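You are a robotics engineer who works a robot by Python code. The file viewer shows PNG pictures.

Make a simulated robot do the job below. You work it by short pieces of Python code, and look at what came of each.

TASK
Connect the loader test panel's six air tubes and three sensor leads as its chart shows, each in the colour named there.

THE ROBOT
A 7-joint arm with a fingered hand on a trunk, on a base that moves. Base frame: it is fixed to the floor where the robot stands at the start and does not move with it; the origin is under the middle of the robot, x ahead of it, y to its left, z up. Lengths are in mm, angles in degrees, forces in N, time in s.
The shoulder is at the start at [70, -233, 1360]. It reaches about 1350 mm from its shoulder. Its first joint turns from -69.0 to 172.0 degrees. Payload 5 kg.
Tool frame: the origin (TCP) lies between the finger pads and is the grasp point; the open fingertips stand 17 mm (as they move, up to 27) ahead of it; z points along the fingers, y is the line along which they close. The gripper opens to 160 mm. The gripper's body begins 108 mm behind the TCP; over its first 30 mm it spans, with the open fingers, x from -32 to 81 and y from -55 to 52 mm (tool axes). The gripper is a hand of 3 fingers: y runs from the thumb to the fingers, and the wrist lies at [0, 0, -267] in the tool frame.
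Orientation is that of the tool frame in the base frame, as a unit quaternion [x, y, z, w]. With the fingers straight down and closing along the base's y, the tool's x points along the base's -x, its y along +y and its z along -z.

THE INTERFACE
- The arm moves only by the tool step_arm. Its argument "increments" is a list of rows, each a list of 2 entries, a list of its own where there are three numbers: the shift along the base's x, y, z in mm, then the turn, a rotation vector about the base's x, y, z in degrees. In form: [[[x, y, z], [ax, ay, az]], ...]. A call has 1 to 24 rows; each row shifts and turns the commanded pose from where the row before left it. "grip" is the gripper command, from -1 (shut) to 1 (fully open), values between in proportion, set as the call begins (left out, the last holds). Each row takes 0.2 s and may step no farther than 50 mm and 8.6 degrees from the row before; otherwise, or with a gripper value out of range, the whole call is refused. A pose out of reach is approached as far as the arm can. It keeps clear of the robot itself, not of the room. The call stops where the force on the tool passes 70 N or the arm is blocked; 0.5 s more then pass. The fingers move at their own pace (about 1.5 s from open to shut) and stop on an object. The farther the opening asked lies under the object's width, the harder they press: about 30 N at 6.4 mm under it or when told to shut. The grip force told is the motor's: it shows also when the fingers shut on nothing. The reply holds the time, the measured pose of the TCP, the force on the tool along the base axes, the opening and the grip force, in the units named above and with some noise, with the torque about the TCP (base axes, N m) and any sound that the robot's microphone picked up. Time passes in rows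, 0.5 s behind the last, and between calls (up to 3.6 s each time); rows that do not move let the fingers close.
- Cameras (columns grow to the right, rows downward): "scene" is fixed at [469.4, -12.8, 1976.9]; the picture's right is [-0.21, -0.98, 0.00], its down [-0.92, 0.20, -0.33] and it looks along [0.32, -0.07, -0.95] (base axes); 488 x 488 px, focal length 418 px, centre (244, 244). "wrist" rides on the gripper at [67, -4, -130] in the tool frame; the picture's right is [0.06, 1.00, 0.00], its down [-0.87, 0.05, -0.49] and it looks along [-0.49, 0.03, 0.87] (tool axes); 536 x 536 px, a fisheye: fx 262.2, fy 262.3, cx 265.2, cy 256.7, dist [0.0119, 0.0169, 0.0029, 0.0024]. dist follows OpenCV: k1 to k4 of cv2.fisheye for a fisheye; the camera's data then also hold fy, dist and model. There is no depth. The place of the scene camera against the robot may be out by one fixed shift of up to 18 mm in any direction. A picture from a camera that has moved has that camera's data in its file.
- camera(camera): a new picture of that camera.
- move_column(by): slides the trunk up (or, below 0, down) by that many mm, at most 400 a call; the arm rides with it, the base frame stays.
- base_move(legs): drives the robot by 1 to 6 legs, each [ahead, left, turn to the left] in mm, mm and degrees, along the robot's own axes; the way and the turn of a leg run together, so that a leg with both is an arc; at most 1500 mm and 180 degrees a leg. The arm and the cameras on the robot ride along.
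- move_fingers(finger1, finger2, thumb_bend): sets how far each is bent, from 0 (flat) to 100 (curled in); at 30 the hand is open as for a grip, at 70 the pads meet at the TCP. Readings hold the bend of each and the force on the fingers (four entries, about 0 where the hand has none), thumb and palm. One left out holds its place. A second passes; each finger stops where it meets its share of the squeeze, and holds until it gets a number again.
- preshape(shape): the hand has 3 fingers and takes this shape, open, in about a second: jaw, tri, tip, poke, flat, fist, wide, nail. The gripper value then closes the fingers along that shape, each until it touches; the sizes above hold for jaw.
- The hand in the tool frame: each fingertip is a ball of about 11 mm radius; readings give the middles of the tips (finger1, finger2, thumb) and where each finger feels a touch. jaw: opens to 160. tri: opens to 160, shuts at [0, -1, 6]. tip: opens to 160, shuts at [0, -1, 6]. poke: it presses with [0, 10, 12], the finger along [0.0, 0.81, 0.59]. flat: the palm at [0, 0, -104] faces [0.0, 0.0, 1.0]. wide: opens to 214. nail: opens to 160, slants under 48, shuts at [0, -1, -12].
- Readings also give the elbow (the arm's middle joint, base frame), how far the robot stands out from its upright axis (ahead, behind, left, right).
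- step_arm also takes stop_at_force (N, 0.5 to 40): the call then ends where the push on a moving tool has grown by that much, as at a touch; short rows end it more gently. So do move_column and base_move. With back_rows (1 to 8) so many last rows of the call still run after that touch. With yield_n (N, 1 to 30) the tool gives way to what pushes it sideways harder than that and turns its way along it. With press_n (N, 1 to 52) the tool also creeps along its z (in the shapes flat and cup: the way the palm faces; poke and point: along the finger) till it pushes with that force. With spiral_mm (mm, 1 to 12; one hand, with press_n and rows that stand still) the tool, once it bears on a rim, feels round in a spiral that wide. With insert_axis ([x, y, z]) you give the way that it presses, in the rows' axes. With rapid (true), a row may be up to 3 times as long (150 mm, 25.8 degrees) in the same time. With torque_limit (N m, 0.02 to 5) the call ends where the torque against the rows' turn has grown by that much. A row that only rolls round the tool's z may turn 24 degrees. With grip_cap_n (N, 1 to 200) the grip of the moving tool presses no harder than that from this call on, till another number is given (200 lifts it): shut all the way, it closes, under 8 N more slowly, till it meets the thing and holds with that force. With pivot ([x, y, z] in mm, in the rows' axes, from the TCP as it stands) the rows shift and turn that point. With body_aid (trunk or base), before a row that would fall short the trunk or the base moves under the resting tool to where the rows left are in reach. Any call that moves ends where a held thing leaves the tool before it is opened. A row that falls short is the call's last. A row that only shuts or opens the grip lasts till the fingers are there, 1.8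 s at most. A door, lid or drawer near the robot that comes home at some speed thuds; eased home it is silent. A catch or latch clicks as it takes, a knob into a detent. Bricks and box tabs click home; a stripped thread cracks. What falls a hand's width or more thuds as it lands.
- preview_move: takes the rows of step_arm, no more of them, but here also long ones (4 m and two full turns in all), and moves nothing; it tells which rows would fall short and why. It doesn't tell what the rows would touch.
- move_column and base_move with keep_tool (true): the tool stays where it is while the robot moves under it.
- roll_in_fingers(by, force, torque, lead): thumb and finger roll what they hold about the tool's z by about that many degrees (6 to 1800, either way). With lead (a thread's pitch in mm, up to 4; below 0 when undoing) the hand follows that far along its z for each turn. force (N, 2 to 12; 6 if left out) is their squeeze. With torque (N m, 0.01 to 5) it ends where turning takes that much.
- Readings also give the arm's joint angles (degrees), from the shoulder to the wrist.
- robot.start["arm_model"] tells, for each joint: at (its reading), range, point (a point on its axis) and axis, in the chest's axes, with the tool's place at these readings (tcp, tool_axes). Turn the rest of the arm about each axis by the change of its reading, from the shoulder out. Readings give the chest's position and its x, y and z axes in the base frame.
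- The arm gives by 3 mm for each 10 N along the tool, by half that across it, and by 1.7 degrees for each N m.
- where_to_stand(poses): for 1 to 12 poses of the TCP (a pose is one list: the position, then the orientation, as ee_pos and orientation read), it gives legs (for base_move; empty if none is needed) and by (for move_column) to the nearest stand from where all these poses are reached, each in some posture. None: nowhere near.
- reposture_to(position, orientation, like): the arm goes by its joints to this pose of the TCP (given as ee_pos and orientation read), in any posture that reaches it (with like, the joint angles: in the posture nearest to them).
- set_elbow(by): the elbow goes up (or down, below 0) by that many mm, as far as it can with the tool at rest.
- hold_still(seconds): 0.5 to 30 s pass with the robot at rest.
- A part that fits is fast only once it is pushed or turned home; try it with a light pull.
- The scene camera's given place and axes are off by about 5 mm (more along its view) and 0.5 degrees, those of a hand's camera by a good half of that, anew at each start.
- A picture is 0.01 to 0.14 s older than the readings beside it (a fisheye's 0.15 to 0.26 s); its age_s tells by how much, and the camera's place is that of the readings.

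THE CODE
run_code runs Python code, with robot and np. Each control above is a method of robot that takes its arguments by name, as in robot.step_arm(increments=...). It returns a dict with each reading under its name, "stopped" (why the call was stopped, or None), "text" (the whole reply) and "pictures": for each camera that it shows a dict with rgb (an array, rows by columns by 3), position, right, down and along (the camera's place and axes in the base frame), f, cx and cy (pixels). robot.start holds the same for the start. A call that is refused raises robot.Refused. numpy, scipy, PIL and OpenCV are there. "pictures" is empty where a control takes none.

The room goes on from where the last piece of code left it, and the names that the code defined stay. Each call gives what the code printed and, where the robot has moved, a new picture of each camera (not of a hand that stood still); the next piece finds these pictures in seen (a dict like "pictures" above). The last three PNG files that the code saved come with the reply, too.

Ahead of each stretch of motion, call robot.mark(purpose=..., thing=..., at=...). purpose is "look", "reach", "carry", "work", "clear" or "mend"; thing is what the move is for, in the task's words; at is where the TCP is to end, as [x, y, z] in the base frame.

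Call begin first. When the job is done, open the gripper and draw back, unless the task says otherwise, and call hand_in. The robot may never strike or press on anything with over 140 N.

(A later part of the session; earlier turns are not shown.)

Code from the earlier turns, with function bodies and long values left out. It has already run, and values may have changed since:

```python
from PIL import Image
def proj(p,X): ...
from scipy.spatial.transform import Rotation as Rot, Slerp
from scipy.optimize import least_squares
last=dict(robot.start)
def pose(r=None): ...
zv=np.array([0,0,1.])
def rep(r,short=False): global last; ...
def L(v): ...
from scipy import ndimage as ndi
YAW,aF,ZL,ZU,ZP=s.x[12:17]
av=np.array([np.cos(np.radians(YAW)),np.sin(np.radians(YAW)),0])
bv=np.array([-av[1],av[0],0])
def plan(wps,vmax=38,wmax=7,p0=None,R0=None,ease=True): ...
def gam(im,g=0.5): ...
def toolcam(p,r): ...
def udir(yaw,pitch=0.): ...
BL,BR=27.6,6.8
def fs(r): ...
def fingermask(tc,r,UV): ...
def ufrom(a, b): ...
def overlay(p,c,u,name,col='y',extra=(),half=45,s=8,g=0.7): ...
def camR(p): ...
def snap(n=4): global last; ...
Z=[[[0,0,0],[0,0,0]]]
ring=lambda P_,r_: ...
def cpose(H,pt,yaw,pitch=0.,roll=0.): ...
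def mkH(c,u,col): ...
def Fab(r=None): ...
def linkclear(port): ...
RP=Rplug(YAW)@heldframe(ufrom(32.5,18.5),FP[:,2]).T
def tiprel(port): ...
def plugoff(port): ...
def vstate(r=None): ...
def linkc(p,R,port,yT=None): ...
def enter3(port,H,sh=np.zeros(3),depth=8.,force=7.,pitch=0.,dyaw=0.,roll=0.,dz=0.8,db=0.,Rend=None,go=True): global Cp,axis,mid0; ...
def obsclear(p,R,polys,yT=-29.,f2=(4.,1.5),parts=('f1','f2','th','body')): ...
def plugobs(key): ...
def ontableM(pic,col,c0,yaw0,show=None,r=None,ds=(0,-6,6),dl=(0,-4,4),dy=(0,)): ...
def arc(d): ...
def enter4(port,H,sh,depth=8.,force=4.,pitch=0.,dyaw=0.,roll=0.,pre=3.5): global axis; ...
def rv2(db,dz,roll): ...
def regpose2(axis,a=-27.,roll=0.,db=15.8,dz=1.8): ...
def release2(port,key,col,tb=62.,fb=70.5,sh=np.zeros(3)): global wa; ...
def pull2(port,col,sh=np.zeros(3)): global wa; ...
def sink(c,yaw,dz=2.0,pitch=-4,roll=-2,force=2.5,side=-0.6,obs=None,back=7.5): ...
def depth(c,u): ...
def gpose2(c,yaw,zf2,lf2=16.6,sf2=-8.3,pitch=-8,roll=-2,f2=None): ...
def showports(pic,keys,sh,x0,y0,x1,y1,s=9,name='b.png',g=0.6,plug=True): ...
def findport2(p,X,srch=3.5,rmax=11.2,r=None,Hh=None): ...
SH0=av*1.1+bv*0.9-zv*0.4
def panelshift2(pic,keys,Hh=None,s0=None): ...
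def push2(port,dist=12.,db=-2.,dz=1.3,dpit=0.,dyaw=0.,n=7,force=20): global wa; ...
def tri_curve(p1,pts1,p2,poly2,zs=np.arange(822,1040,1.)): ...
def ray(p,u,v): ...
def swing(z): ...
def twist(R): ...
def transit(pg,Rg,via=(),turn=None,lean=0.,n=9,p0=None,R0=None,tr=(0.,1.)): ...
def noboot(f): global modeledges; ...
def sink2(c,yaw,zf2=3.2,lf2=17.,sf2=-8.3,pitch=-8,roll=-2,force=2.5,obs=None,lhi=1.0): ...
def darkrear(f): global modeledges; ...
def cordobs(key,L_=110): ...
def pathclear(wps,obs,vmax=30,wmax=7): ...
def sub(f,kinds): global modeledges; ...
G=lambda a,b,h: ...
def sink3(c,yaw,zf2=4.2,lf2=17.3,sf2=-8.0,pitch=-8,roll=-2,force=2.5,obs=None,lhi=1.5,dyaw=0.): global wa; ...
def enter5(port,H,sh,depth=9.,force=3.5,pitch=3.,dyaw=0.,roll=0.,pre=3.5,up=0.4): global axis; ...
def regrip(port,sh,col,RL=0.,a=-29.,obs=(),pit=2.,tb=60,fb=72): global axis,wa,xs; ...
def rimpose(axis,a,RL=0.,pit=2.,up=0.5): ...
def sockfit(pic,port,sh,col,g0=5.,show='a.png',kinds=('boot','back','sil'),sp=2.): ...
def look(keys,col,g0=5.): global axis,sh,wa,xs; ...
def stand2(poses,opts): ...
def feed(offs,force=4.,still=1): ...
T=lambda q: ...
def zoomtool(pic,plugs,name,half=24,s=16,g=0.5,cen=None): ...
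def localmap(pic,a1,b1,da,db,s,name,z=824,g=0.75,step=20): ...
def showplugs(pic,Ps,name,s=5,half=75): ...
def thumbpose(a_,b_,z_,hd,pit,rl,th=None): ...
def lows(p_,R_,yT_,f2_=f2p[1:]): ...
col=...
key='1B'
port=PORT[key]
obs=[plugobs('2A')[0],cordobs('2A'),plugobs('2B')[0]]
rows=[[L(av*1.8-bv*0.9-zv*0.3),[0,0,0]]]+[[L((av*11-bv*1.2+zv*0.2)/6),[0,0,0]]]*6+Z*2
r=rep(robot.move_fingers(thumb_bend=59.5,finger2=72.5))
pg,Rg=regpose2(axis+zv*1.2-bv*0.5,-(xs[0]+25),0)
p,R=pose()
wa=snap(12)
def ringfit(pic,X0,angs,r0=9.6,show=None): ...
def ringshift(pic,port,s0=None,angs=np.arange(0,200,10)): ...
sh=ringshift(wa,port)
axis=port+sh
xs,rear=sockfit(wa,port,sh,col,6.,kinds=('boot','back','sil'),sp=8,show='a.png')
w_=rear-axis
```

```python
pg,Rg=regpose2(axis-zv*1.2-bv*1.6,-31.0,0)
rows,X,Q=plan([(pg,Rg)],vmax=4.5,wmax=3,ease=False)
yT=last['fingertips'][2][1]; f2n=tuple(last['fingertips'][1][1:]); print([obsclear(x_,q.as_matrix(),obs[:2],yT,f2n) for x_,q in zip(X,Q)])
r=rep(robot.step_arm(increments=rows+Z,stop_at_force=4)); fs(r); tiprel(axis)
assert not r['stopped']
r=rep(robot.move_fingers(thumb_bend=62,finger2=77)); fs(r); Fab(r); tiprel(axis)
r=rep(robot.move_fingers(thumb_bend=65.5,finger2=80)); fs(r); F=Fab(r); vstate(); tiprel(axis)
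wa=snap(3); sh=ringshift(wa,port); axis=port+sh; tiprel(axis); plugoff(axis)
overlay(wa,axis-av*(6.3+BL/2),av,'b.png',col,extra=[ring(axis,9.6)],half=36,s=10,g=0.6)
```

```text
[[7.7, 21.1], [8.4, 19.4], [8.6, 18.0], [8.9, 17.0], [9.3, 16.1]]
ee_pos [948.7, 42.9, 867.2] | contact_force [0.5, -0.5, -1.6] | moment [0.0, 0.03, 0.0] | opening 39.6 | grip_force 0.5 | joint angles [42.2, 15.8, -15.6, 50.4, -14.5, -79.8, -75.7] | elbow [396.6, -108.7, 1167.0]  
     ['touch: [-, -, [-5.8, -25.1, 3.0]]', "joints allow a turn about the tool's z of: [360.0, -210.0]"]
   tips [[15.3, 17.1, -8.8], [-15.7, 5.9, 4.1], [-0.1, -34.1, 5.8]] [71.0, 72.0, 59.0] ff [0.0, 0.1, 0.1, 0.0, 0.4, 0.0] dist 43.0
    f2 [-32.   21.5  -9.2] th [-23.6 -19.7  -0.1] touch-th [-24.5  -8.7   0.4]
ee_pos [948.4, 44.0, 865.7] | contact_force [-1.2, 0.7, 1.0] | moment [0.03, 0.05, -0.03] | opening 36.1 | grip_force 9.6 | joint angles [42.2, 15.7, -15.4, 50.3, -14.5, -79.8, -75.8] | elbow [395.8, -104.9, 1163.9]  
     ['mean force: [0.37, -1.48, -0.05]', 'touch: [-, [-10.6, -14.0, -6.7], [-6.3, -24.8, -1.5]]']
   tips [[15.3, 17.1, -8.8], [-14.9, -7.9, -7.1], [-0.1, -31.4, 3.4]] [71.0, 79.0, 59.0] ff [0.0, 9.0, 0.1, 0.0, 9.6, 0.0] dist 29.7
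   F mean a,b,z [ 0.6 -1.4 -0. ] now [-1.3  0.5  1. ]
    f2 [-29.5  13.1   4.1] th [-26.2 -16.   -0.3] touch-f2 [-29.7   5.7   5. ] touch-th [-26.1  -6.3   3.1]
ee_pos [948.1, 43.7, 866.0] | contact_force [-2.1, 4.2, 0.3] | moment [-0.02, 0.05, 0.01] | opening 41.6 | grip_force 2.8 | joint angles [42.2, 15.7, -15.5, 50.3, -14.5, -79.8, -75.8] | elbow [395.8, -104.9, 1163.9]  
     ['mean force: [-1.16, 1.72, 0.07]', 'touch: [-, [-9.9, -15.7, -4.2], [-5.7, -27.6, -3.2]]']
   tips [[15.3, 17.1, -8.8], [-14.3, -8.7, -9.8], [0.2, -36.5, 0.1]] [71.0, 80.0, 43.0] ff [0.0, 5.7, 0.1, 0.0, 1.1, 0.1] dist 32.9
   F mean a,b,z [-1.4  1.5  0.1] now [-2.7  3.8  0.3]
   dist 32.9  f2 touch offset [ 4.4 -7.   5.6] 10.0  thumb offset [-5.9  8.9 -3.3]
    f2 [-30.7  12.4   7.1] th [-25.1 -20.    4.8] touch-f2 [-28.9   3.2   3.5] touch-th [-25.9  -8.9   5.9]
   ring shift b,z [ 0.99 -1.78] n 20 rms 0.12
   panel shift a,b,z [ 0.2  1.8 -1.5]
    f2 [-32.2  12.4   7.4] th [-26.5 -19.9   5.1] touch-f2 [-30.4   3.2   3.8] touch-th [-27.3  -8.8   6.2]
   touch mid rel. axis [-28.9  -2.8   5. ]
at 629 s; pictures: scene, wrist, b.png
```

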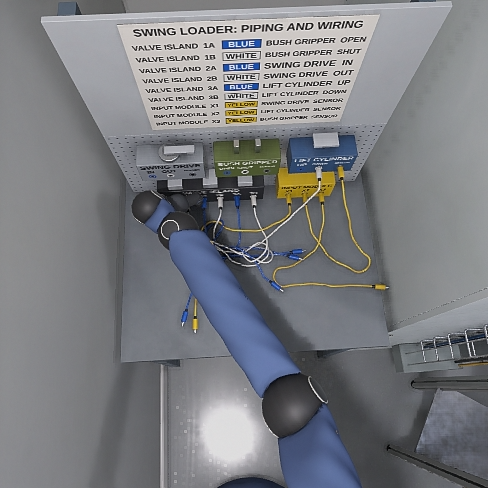

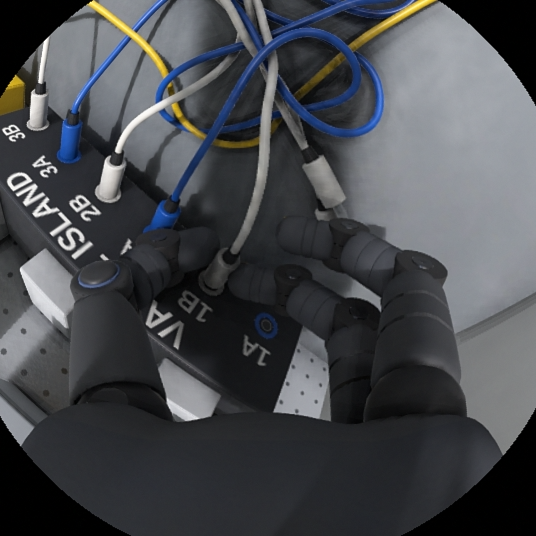

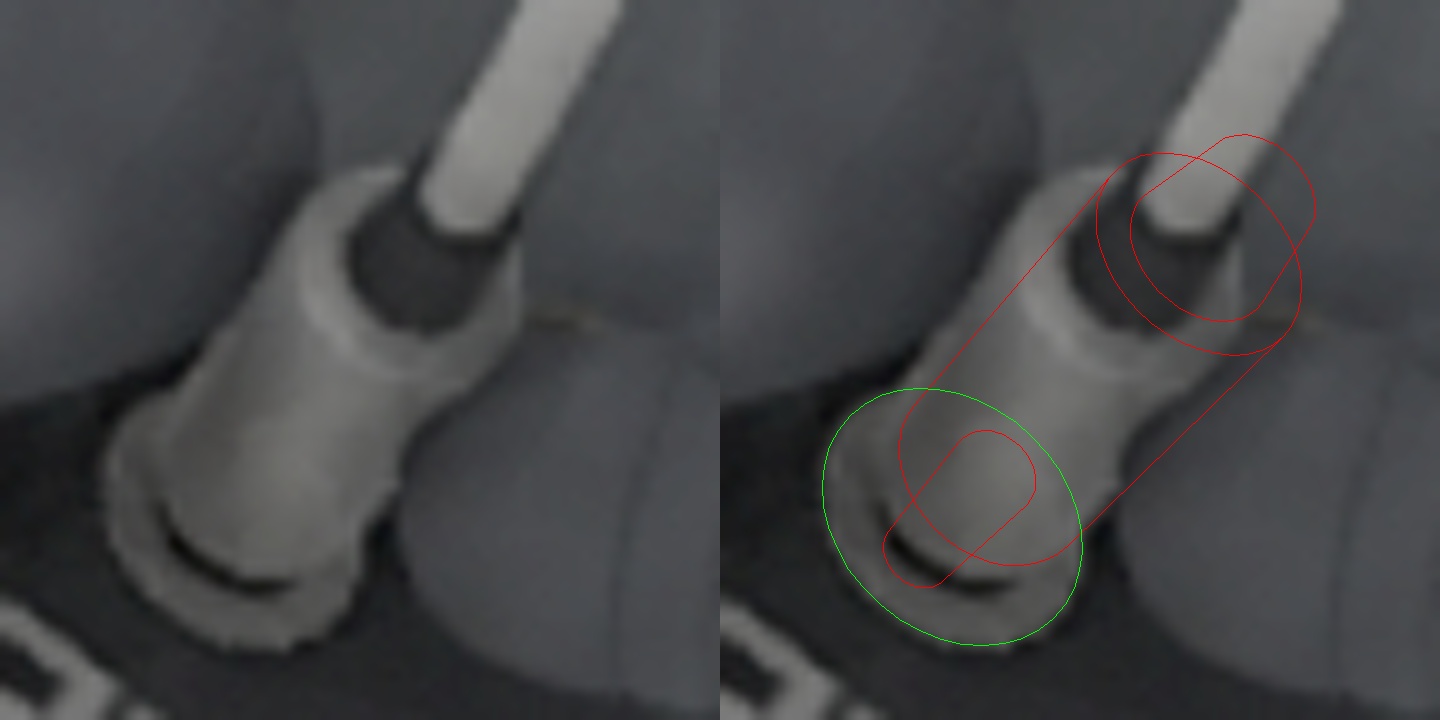

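```python
r=rep(robot.move_fingers(thumb_bend=56,finger2=72.5)); fs(r); Fab(r)
wa=snap(8); sh=ringshift(wa,port); axis=port+sh; tiprel(axis)
xs,rear=sockfit(wa,port,sh,col,6.,kinds=('boot','back','sil'),sp=2,show='a.png'); w_=rear-axis; print(np.round([w_@av,w_@bv,w_[2]],1))
HF=mkH(np.array([-14.6,-16.0,3.2]),ufrom(27.7,18.5),'w')
pg,Rg=cpose(HF,axis-av*(6+BL/2),YAW,0,0); p,R=pose(); print(np.round([(pg-p)@av,(pg-p)@bv,(pg-p)[2]],1),Rot.from_matrix(Rg@R.T).as_rotvec(degrees=True).round(1))
for t in ((-15,5.9,4.1),(-15,-1.8,-2.8),(-15,0,-5.3),(0,-38,5),(0,-28,5),(0,-23,6)):
    w_=pg+Rg@np.array(t)-axis; print(t,np.round([w_@av,w_@bv,w_[2]],1))
print(obsclear(pg,Rg,obs[:2],-39.,(5.9,4.1)))
```

```text
ee_pos [947.6, 41.7, 867.2] | contact_force [-0.2, -0.1, -0.1] | moment [-0.01, -0.01, -0.03] | opening 33.6 | grip_force 0.3 | joint angles [42.2, 15.8, -15.5, 50.4, -14.5, -79.8, -75.7] | elbow [395.6, -113.1, 1164.3]  
     ['mean force: [-0.56, 0.14, 0.24]', 'touch: [-, -, [-4.6, -19.9, 1.1]]']
   tips [[15.3, 17.1, -8.8], [-15.0, 5.3, 3.1], [-0.2, -28.6, -3.8]] [71.0, 73.0, 55.0] ff [0.0, 0.0, 0.0, 0.1, 1.5, 0.0] dist 37.6
   F mean a,b,z [-0.6  0.1  0.2] now [-0.2 -0.1 -0.1]
   ring shift b,z [ 0.88 -1.95] n 13 rms 0.16
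   panel shift a,b,z [ 0.1  1.7 -1.6]
    f2 [-33.6  20.5  -8.5] th [-30.4 -13.8   6.7] touch-th [-29.8  -5.2   0. ]
   sockfit gap 10.0 yaw -0.3 pitch 3.2 db 0.3 dz -0.0 sd [2.  0.4 3.1] {'boot': 16, 'front': 0, 'back': 2, 'sil': 13} rms 0.23
[-37.5   0.5  -2.2]
[ 3.8 -1.7  1.2] [-0.2 -1.1 -4.3]
(-15, 5.9, 4.1) [-28.8  18.2  -8.1]
(-15, -1.8, -2.8) [-27.6  13.3   0.8]
(-15, 0, -5.3) [-29.2  15.3   2.5]
(0, -38, 5) [-21.8 -26.2   3.2]
(0, -28, 5) [-26.2 -17.9  -0.1]
(0, -23, 6) [-28.1 -13.9  -2.8]
[4.0, 12.4]
at 631 s; pictures: scene, wrist, a.png
```

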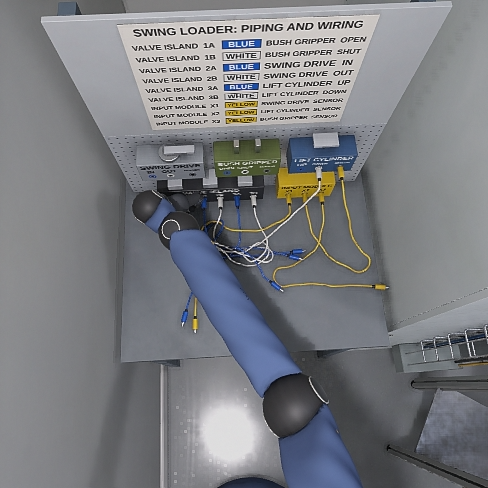

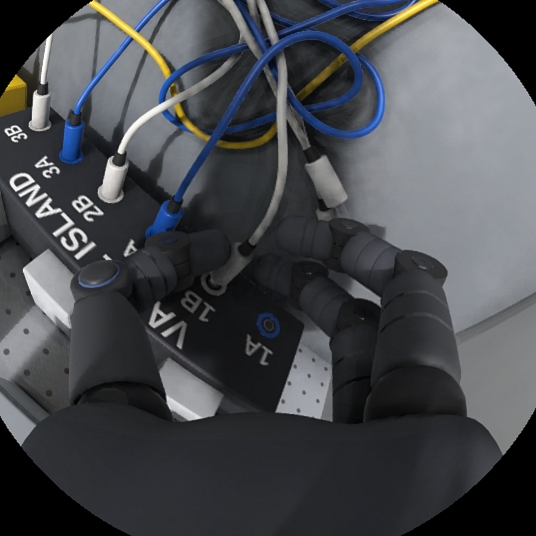

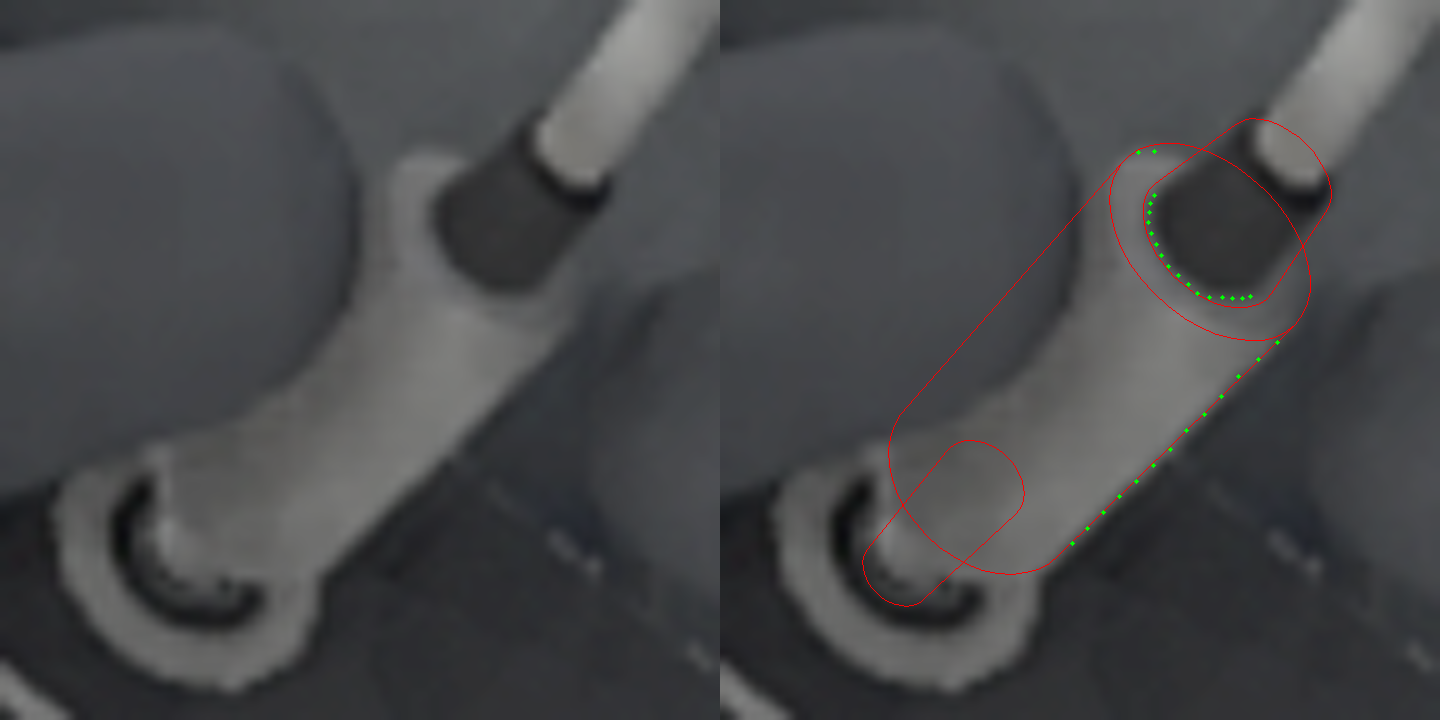

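```python
r=rep(robot.move_fingers(thumb_bend=51)); fs(r); Fab(r)
wa=snap(8); sh=ringshift(wa,port); axis=port+sh; tiprel(axis)
xs,rear=sockfit(wa,port,sh,col,8.,kinds=('boot','back','sil'),sp=4,show='a.png'); w_=rear-axis; print(np.round([w_@av,w_@bv,w_[2]],1))
overlay(wa,axis+av*2-udir(YAW+xs[1],7)*(8+2+BL/2),udir(YAW+xs[1],7),'b.png',col,extra=[ring(axis,9.6),ring(axis,6)],half=36,s=10,g=0.6)
```

```text
ee_pos [947.7, 41.8, 866.8] | contact_force [0.6, 0.2, 0.9] | moment [-0.02, -0.01, 0.0] | opening 47.3 | grip_force 0.1 | joint angles [42.2, 15.8, -15.5, 50.4, -14.5, -79.8, -75.7] | elbow [395.6, -113.1, 1164.3]  
     ['mean force: [0.32, 0.62, 0.36]']
   tips [[15.3, 17.1, -8.8], [-15.0, 5.3, 3.1], [-0.3, -42.2, 4.9]] [71.0, 72.0, 55.0] ff [0.1, 0.0, 0.0, 0.0, 0.0, 0.0] dist 49.8
   F mean a,b,z [0.2 0.7 0.4] now [0.6 0.3 0.9]
   ring shift b,z [ 1.22 -1.93] n 20 rms 0.15
   panel shift a,b,z [ 0.1  2.  -1.5]
    f2 [-33.6  20.2  -8.9] th [-20.6 -26.4   2.6]
   sockfit gap 10.7 yaw 1.3 pitch 2.7 db -0.1 dz 0.2 sd [1.4 0.3 2.2] {'boot': 17, 'front': 0, 'back': 6, 'sil': 26} rms 0.41
[-38.2  -1.   -1.7]
at 632 s; pictures: scene, wrist, a.png, b.png
```

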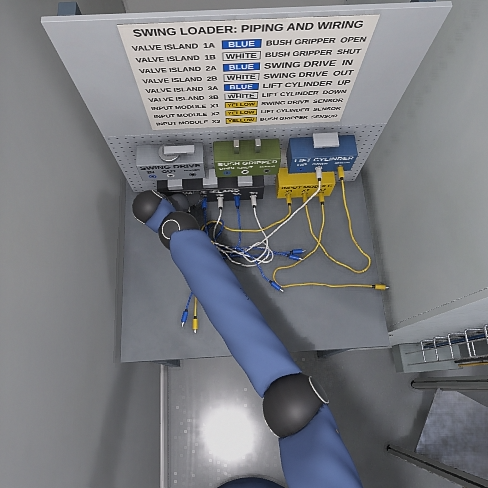

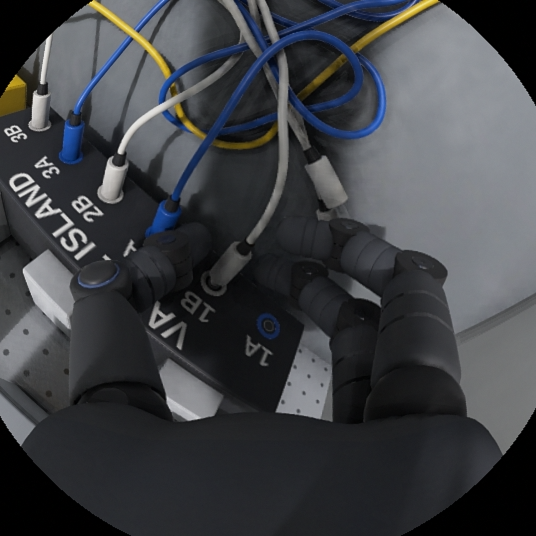

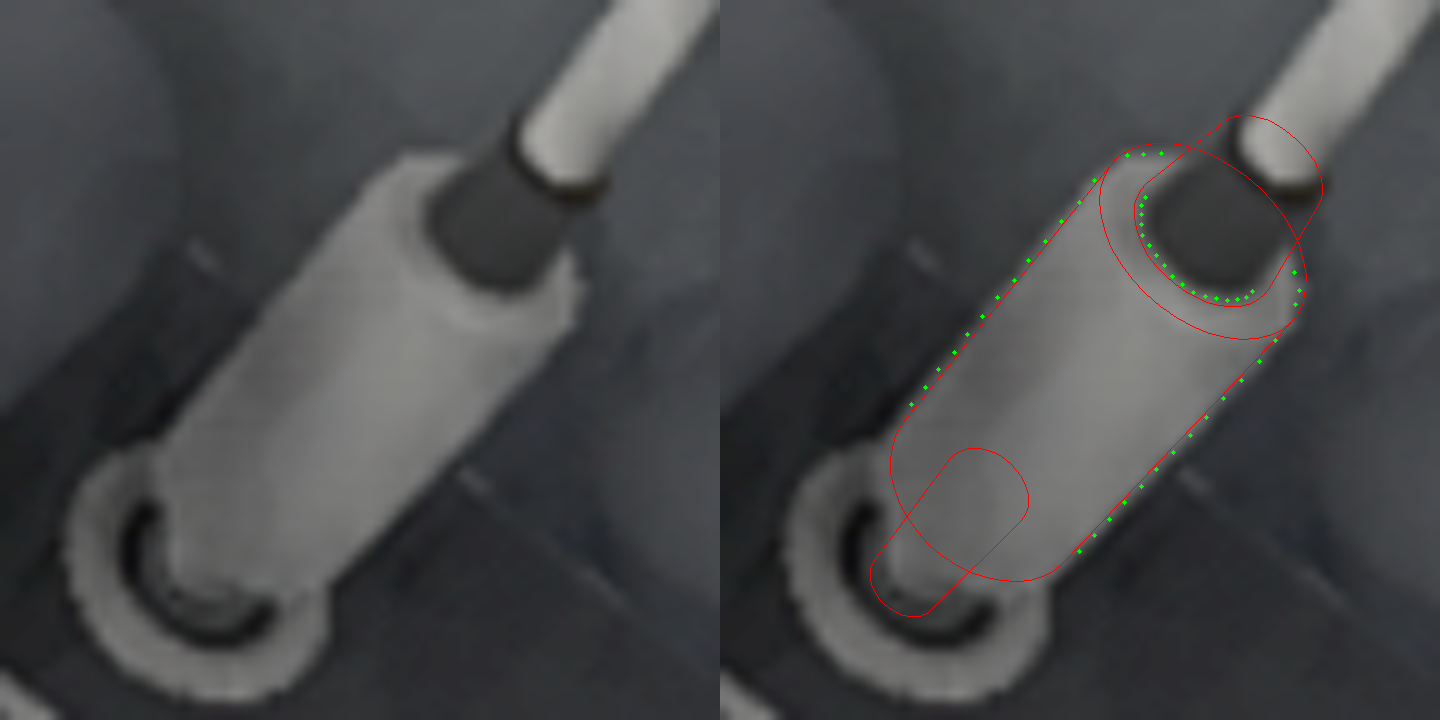

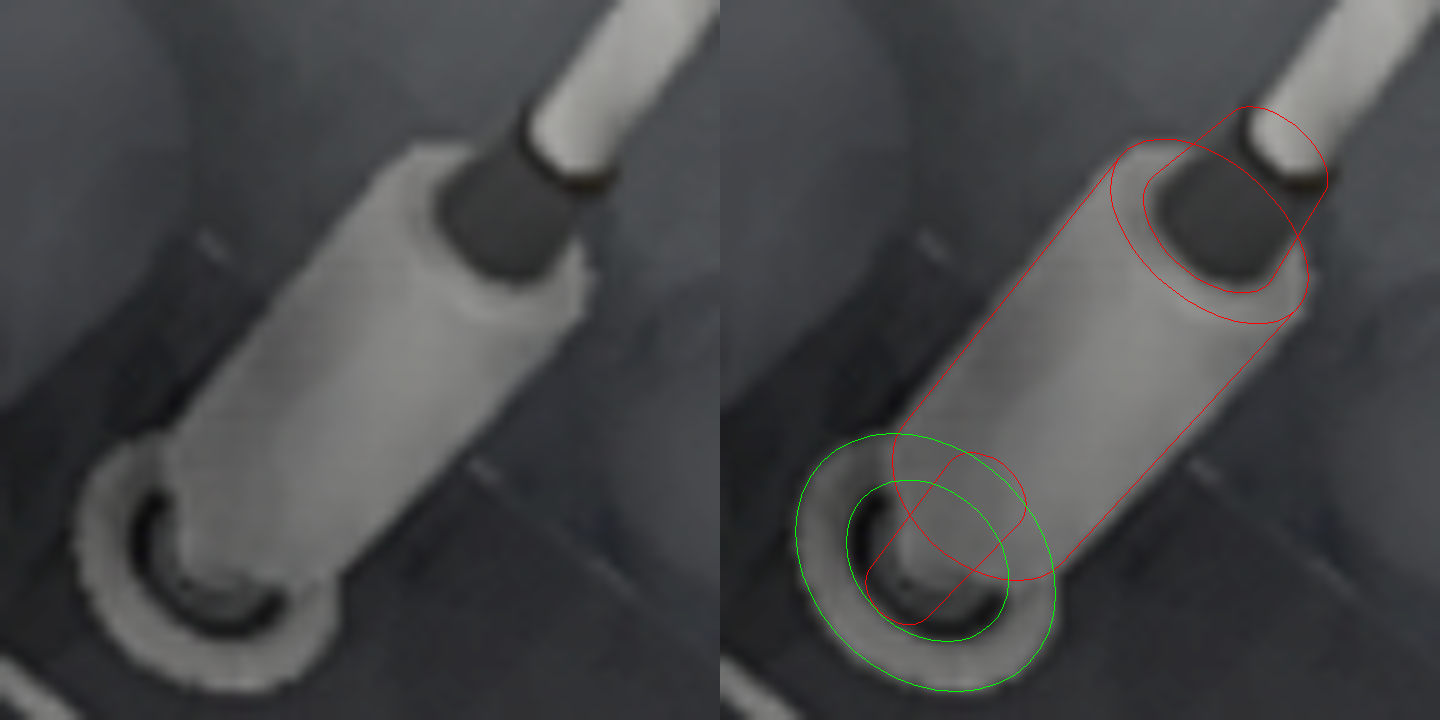

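```python
import inspect
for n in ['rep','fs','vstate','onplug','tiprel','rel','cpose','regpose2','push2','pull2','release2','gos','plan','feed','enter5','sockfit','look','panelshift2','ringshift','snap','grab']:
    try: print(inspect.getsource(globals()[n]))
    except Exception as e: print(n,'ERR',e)
```

```text
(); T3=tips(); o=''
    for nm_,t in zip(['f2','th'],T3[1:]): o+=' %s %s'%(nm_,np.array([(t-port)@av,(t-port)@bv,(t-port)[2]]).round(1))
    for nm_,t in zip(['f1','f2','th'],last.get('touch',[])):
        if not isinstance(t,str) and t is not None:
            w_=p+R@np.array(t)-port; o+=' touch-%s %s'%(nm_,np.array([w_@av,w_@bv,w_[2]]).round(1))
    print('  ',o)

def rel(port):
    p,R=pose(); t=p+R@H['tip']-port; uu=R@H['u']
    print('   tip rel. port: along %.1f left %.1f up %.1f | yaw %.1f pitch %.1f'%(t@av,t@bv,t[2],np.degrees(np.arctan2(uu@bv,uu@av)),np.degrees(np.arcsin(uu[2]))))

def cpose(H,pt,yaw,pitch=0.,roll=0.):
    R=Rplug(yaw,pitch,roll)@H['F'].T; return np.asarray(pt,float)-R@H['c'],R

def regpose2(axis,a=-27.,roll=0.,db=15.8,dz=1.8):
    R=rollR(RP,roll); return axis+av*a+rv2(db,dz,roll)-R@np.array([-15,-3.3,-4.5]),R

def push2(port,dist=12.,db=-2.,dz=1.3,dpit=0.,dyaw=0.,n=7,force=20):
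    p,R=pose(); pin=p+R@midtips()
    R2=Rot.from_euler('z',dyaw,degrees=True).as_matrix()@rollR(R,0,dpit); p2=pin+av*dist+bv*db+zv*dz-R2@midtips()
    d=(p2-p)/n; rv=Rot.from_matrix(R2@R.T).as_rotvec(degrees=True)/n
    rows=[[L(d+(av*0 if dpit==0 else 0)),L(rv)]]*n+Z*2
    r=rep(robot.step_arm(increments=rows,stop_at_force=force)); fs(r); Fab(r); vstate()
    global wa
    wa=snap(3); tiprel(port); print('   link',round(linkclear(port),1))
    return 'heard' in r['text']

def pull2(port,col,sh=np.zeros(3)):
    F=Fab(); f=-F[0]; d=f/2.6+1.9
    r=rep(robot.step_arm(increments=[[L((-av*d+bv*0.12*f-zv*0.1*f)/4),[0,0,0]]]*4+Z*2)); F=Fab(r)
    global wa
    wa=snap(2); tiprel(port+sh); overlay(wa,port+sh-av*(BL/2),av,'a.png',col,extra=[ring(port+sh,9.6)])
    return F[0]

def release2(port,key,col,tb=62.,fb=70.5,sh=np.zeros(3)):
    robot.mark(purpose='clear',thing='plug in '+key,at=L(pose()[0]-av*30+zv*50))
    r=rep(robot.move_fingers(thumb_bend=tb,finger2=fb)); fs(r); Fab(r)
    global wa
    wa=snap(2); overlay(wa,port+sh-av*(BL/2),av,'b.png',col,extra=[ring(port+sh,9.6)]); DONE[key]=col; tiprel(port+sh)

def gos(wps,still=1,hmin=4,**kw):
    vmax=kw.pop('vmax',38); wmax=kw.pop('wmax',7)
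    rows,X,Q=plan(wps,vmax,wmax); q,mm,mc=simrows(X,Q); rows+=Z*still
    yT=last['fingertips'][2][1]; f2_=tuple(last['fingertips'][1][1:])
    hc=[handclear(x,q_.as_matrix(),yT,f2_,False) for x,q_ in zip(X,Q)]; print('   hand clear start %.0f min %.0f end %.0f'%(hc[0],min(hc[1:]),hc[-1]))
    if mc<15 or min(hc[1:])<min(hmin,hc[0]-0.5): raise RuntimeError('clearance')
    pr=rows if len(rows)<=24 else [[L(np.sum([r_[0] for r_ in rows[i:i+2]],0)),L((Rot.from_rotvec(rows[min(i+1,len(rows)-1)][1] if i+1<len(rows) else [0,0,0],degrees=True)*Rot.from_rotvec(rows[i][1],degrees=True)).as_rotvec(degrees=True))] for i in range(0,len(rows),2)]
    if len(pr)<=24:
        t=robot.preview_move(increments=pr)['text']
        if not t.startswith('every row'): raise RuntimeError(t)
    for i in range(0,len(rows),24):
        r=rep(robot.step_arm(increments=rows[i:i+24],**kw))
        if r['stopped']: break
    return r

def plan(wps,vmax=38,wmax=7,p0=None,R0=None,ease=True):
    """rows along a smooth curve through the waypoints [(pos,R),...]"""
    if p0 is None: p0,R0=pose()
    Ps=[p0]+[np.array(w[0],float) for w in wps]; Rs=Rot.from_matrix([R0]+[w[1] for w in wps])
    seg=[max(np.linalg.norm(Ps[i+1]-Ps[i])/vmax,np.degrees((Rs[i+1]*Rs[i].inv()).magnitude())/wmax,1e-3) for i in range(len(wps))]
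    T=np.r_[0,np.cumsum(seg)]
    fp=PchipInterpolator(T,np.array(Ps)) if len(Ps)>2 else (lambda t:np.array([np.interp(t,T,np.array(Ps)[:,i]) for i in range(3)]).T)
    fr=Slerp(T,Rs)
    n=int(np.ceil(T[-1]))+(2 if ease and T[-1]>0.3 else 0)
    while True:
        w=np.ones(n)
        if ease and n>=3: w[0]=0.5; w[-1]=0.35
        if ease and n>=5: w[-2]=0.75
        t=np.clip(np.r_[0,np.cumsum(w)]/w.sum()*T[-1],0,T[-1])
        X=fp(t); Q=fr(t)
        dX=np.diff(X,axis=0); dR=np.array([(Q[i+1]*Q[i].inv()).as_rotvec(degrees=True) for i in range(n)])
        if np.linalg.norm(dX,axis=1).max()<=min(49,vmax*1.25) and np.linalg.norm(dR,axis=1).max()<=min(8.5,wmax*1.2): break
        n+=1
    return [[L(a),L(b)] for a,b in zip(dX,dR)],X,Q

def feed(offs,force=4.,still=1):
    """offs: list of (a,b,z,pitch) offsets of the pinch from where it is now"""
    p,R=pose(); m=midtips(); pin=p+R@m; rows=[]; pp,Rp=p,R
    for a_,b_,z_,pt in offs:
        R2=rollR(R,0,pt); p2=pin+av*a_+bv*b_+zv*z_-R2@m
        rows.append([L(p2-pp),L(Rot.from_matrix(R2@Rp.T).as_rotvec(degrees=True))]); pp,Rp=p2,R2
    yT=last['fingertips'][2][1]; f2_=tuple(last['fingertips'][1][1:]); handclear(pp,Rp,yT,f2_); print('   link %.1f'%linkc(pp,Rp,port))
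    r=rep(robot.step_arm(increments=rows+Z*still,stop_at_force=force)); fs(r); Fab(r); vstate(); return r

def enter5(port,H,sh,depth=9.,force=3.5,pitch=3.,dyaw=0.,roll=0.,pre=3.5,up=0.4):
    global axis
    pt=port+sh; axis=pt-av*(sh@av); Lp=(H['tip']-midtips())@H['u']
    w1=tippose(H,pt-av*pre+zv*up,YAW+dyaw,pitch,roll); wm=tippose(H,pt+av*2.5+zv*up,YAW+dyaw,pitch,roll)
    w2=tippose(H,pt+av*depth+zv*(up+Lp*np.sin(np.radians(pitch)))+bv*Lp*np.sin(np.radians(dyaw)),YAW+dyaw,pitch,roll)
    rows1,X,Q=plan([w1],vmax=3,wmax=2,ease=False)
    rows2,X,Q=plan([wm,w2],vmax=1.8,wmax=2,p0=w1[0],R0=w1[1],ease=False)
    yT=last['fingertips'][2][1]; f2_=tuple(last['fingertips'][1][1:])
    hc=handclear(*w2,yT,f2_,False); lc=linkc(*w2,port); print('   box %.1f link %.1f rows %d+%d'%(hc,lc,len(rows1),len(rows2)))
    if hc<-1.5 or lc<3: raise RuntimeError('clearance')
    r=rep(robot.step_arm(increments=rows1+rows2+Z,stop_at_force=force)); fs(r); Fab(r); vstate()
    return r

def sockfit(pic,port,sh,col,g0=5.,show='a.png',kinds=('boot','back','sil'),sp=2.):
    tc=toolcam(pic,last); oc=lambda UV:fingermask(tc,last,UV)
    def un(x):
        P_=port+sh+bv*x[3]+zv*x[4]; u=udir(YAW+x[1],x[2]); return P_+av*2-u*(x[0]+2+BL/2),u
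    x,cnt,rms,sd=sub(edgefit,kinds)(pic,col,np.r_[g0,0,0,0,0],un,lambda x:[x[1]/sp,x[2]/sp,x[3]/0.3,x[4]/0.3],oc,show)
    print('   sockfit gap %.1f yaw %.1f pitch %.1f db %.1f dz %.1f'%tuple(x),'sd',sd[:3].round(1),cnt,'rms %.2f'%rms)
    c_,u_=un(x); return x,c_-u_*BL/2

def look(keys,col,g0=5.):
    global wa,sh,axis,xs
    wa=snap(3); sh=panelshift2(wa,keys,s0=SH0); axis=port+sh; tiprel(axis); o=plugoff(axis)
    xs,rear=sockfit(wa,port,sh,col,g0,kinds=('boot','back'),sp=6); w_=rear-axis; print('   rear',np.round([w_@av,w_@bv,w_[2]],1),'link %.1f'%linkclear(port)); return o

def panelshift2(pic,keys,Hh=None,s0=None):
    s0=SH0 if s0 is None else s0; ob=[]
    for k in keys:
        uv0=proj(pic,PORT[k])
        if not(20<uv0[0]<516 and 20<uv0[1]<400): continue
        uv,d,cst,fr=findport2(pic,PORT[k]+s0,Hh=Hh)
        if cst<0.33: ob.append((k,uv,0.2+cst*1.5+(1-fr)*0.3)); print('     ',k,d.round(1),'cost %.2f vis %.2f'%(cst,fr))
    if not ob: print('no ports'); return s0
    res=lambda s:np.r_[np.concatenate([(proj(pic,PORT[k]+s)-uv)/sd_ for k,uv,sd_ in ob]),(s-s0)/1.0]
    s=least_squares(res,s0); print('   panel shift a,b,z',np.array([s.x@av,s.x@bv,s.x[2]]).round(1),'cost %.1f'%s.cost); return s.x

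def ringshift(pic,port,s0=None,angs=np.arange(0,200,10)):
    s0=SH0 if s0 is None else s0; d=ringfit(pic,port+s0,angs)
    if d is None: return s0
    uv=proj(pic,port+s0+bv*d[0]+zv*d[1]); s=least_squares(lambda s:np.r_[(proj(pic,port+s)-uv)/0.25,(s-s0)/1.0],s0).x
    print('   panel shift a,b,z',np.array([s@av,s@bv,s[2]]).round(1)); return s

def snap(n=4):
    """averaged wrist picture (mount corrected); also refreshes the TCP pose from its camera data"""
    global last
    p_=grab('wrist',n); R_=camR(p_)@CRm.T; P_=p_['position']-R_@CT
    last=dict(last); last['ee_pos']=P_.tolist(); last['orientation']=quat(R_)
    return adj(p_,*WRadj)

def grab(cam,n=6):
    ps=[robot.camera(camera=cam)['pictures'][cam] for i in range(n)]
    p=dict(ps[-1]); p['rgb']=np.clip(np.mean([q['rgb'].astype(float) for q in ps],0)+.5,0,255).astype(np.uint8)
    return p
at 632 s; pictures: none, as the robot has not moved
```

```python
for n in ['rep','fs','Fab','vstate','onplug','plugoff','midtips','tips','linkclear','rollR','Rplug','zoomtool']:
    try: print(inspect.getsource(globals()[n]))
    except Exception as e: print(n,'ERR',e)
print(HF)
print(key,col,port,sh,axis)
o=look(['1B','1A'],'w',8.)
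vstate(); fs(last)
Image.fromarray(gam(wa['rgb'])).resize((1072,1072),Image.LANCZOS).save('b.png')
```

```text
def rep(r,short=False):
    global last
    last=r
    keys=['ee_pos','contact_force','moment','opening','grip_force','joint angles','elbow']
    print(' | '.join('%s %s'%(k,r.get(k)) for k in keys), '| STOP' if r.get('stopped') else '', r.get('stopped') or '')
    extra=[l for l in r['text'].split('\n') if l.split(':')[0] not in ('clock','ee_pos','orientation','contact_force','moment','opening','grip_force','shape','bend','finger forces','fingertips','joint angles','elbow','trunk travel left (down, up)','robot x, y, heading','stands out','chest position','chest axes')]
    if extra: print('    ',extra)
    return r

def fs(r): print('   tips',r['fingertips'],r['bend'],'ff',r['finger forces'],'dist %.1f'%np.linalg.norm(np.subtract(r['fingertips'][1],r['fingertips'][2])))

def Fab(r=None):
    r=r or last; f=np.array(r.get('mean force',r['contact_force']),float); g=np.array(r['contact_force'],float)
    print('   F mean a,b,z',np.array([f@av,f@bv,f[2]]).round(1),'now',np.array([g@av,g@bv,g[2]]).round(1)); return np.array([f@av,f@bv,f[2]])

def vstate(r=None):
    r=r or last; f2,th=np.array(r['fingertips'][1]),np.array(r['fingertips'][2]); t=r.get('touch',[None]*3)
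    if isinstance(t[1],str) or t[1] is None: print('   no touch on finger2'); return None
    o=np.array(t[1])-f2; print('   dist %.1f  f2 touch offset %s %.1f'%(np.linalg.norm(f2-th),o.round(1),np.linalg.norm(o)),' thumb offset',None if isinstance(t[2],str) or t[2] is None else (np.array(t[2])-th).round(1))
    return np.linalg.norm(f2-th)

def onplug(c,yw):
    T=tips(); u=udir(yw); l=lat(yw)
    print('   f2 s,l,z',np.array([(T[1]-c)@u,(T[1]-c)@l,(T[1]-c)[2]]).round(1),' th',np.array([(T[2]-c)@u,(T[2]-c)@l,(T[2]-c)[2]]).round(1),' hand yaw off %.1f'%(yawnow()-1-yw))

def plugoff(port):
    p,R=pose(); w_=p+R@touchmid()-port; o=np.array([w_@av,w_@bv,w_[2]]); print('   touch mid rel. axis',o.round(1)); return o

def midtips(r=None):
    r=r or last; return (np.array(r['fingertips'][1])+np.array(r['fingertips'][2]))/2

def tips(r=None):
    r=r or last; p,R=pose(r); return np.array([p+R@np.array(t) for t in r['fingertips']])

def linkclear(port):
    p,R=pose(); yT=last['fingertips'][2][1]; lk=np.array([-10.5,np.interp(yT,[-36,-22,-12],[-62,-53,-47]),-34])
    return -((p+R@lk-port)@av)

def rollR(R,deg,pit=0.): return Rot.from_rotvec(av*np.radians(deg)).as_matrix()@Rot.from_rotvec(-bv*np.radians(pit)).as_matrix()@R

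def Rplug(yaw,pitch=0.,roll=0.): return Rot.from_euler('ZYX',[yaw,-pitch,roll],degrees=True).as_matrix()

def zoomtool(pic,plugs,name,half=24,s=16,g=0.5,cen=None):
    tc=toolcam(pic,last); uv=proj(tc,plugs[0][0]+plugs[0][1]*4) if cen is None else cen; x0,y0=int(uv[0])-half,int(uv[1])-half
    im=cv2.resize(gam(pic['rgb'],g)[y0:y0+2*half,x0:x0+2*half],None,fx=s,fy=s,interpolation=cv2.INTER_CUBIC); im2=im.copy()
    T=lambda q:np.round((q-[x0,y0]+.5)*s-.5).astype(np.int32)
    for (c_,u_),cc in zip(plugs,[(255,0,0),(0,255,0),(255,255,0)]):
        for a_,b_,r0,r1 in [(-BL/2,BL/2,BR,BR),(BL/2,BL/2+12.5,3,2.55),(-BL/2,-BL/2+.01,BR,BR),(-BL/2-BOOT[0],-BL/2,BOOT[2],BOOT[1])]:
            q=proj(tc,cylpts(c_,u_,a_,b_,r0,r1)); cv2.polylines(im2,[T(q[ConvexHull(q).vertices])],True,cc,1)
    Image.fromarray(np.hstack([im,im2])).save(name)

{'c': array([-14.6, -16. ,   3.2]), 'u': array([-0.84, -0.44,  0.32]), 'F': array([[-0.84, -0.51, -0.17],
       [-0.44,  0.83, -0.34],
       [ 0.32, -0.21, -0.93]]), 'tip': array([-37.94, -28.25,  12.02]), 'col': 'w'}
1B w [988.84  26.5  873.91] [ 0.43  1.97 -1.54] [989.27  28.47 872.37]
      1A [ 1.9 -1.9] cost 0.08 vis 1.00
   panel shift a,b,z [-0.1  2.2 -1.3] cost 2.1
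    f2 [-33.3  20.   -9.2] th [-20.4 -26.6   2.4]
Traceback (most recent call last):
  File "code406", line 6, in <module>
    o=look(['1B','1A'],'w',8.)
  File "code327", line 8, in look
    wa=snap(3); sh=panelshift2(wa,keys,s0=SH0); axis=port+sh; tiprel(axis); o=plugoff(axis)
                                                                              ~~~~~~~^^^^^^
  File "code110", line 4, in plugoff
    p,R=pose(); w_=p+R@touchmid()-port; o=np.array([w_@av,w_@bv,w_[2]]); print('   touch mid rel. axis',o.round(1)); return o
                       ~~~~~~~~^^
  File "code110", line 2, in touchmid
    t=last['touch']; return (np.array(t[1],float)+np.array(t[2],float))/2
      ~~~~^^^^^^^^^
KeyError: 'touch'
at 632 s; pictures: none, as the robot has not moved
```

```python
xs,rear=sockfit(wa,port,sh,'w',8.,kinds=('boot','back'),sp=6); w_=rear-axis; print('   rear',np.round([w_@av,w_@bv,w_[2]],1),'link %.1f'%linkclear(port))
fs(last)
Image.fromarray(gam(wa['rgb'])).resize((1072,1072),Image.LANCZOS).save('b.png')
p,R=pose(); print(p,R.round(3)); print(RP.round(3))
pc,Rc=cpose(HF,axis-av*(8.5+BL/2),YAW,0,0); print(pc,Rc.round(3),Rot.from_matrix(Rc@R.T).as_rotvec(degrees=True)); w_=pc-p; print(w_@av,w_@bv,w_[2])
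```

```text
sockfit gap 7.3 yaw 1.4 pitch 8.1 db -0.0 dz -0.0 sd [0.7 0.5 1.3] {'boot': 17, 'front': 0, 'back': 6, 'sil': 0} rms 0.11
   rear [-34.5  -0.9  -5.2] link 14.4
   tips [[15.3, 17.1, -8.8], [-15.0, 5.3, 3.1], [-0.3, -42.2, 4.9]] [71.0, 72.0, 55.0] ff [0.1, 0.0, 0.0, 0.0, 0.0, 0.0] dist 49.8
[946.99  42.71 865.71] [[-0.88 -0.39  0.28]
 [-0.45  0.86 -0.23]
 [-0.16 -0.33 -0.93]]
[[-0.88 -0.39  0.29]
 [-0.46  0.86 -0.23]
 [-0.16 -0.33 -0.93]]
[947.8   41.35 867.66] [[-0.91 -0.31  0.28]
 [-0.39  0.89 -0.25]
 [-0.17 -0.34 -0.93]] [-0.2  -1.16 -4.33]
0.9988390916883999 -1.2201643132823639 1.9509573302781291
at 632 s; pictures: a.png, b.png
```

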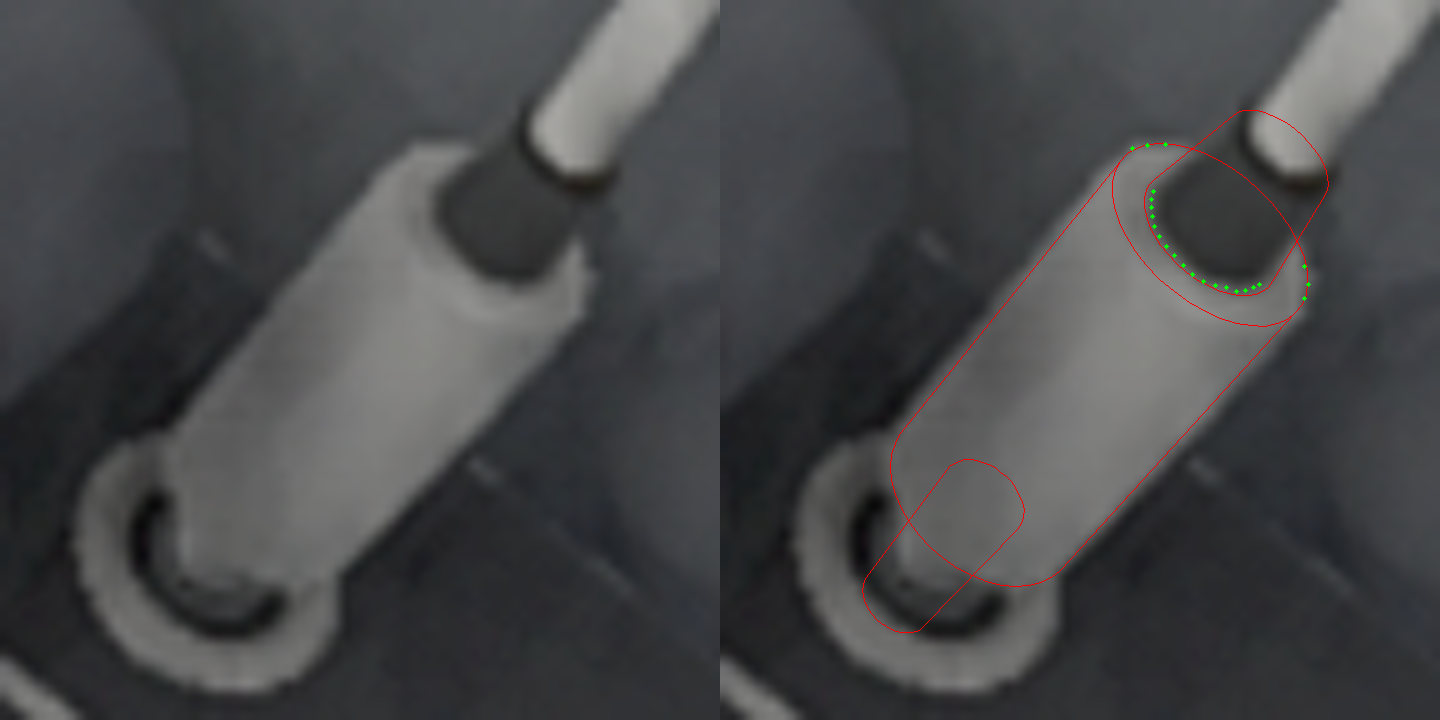

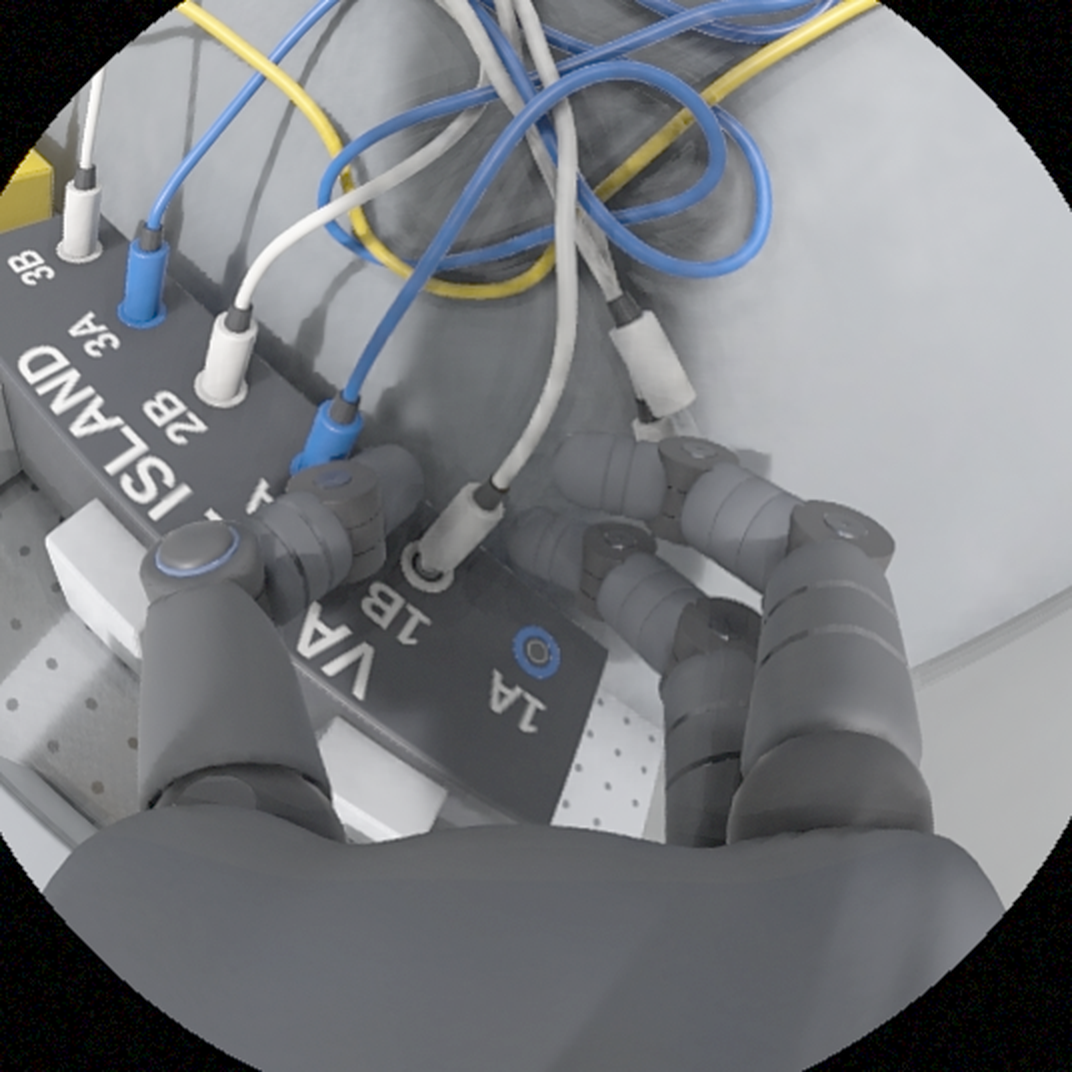

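```python
pt=axis-av*21.8-bv*0.7-zv*3.2
pc,Rc=cpose(HF,pt,YAW+0.5,0,0)
robot.mark(purpose='mend',thing='white plug in 1B',at=L(pc))
r=rep(robot.move_fingers(thumb_bend=59.)); fs(r)
print(linkc(pc,Rc,port))
if r['fingertips'][2][2]>3.5 and -38<r['fingertips'][2][1]<-32:
    rows,X,Q=plan([(pc,Rc)],vmax=2,wmax=2.5,ease=False); print(len(rows))
    r=rep(robot.step_arm(increments=rows+Z*2,stop_at_force=4)); fs(r); Fab(r)
    wa=snap(3); sh=panelshift2(wa,['1A'],s0=SH0); axis=port+sh; tiprel(axis)
    xs,rear=sockfit(wa,port,sh,'w',7.,kinds=('boot','back'),sp=6); w_=rear-axis; print('   rear',np.round([w_@av,w_@bv,w_[2]],1),'link %.1f'%linkclear(port))
```

```text
ee_pos [947.6, 42.2, 866.9] | contact_force [1.1, -0.2, 1.0] | moment [-0.01, -0.05, 0.0] | opening 40.3 | grip_force 0.1 | joint angles [42.2, 15.8, -15.5, 50.4, -14.5, -79.8, -75.7] | elbow [395.6, -113.1, 1164.3]  
     ['mean force: [0.22, -0.12, -0.03]']
   tips [[15.3, 17.1, -8.8], [-15.0, 5.3, 3.1], [-0.1, -34.7, 5.2]] [71.0, 72.0, 59.0] ff [0.1, 0.0, 0.0, 0.1, 0.0, 0.0] dist 42.7
17.00540535265169
2
ee_pos [948.9, 40.3, 865.8] | contact_force [0.4, -0.2, -0.2] | moment [0.01, 0.03, 0.02] | opening 39.8 | grip_force 0.0 | joint angles [42.5, 15.7, -16.7, 49.8, -12.0, -80.0, -73.4] | elbow [396.1, -107.5, 1165.9]  
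     ['mean force: [-0.28, -0.12, 0.03]', "joints allow a turn about the tool's z of: [360.0, -210.0]"]
   tips [[15.3, 17.1, -8.8], [-15.0, 5.3, 3.1], [0.0, -34.8, 5.6]] [71.0, 72.0, 59.0] ff [0.1, 0.0, 0.0, 0.1, 0.0, 0.0] dist 42.9
   F mean a,b,z [-0.3 -0.2  0. ] now [ 0.4 -0.1 -0.2]
      1A [ 0.3 -0.2] cost 0.06 vis 1.00
   panel shift a,b,z [ 0.9  1.1 -0.5] cost 0.0
    f2 [-31.1  18.6 -10.7] th [-24.8 -23.   -2.2]
   sockfit gap 7.2 yaw 1.2 pitch 7.3 db -0.1 dz -0.0 sd [0.7 0.5 1.3] {'boot': 17, 'front': 0, 'back': 6, 'sil': 0} rms 0.23
   rear [-34.5  -0.8  -4.7] link 15.7
at 634 s; pictures: scene, wrist, a.png
```

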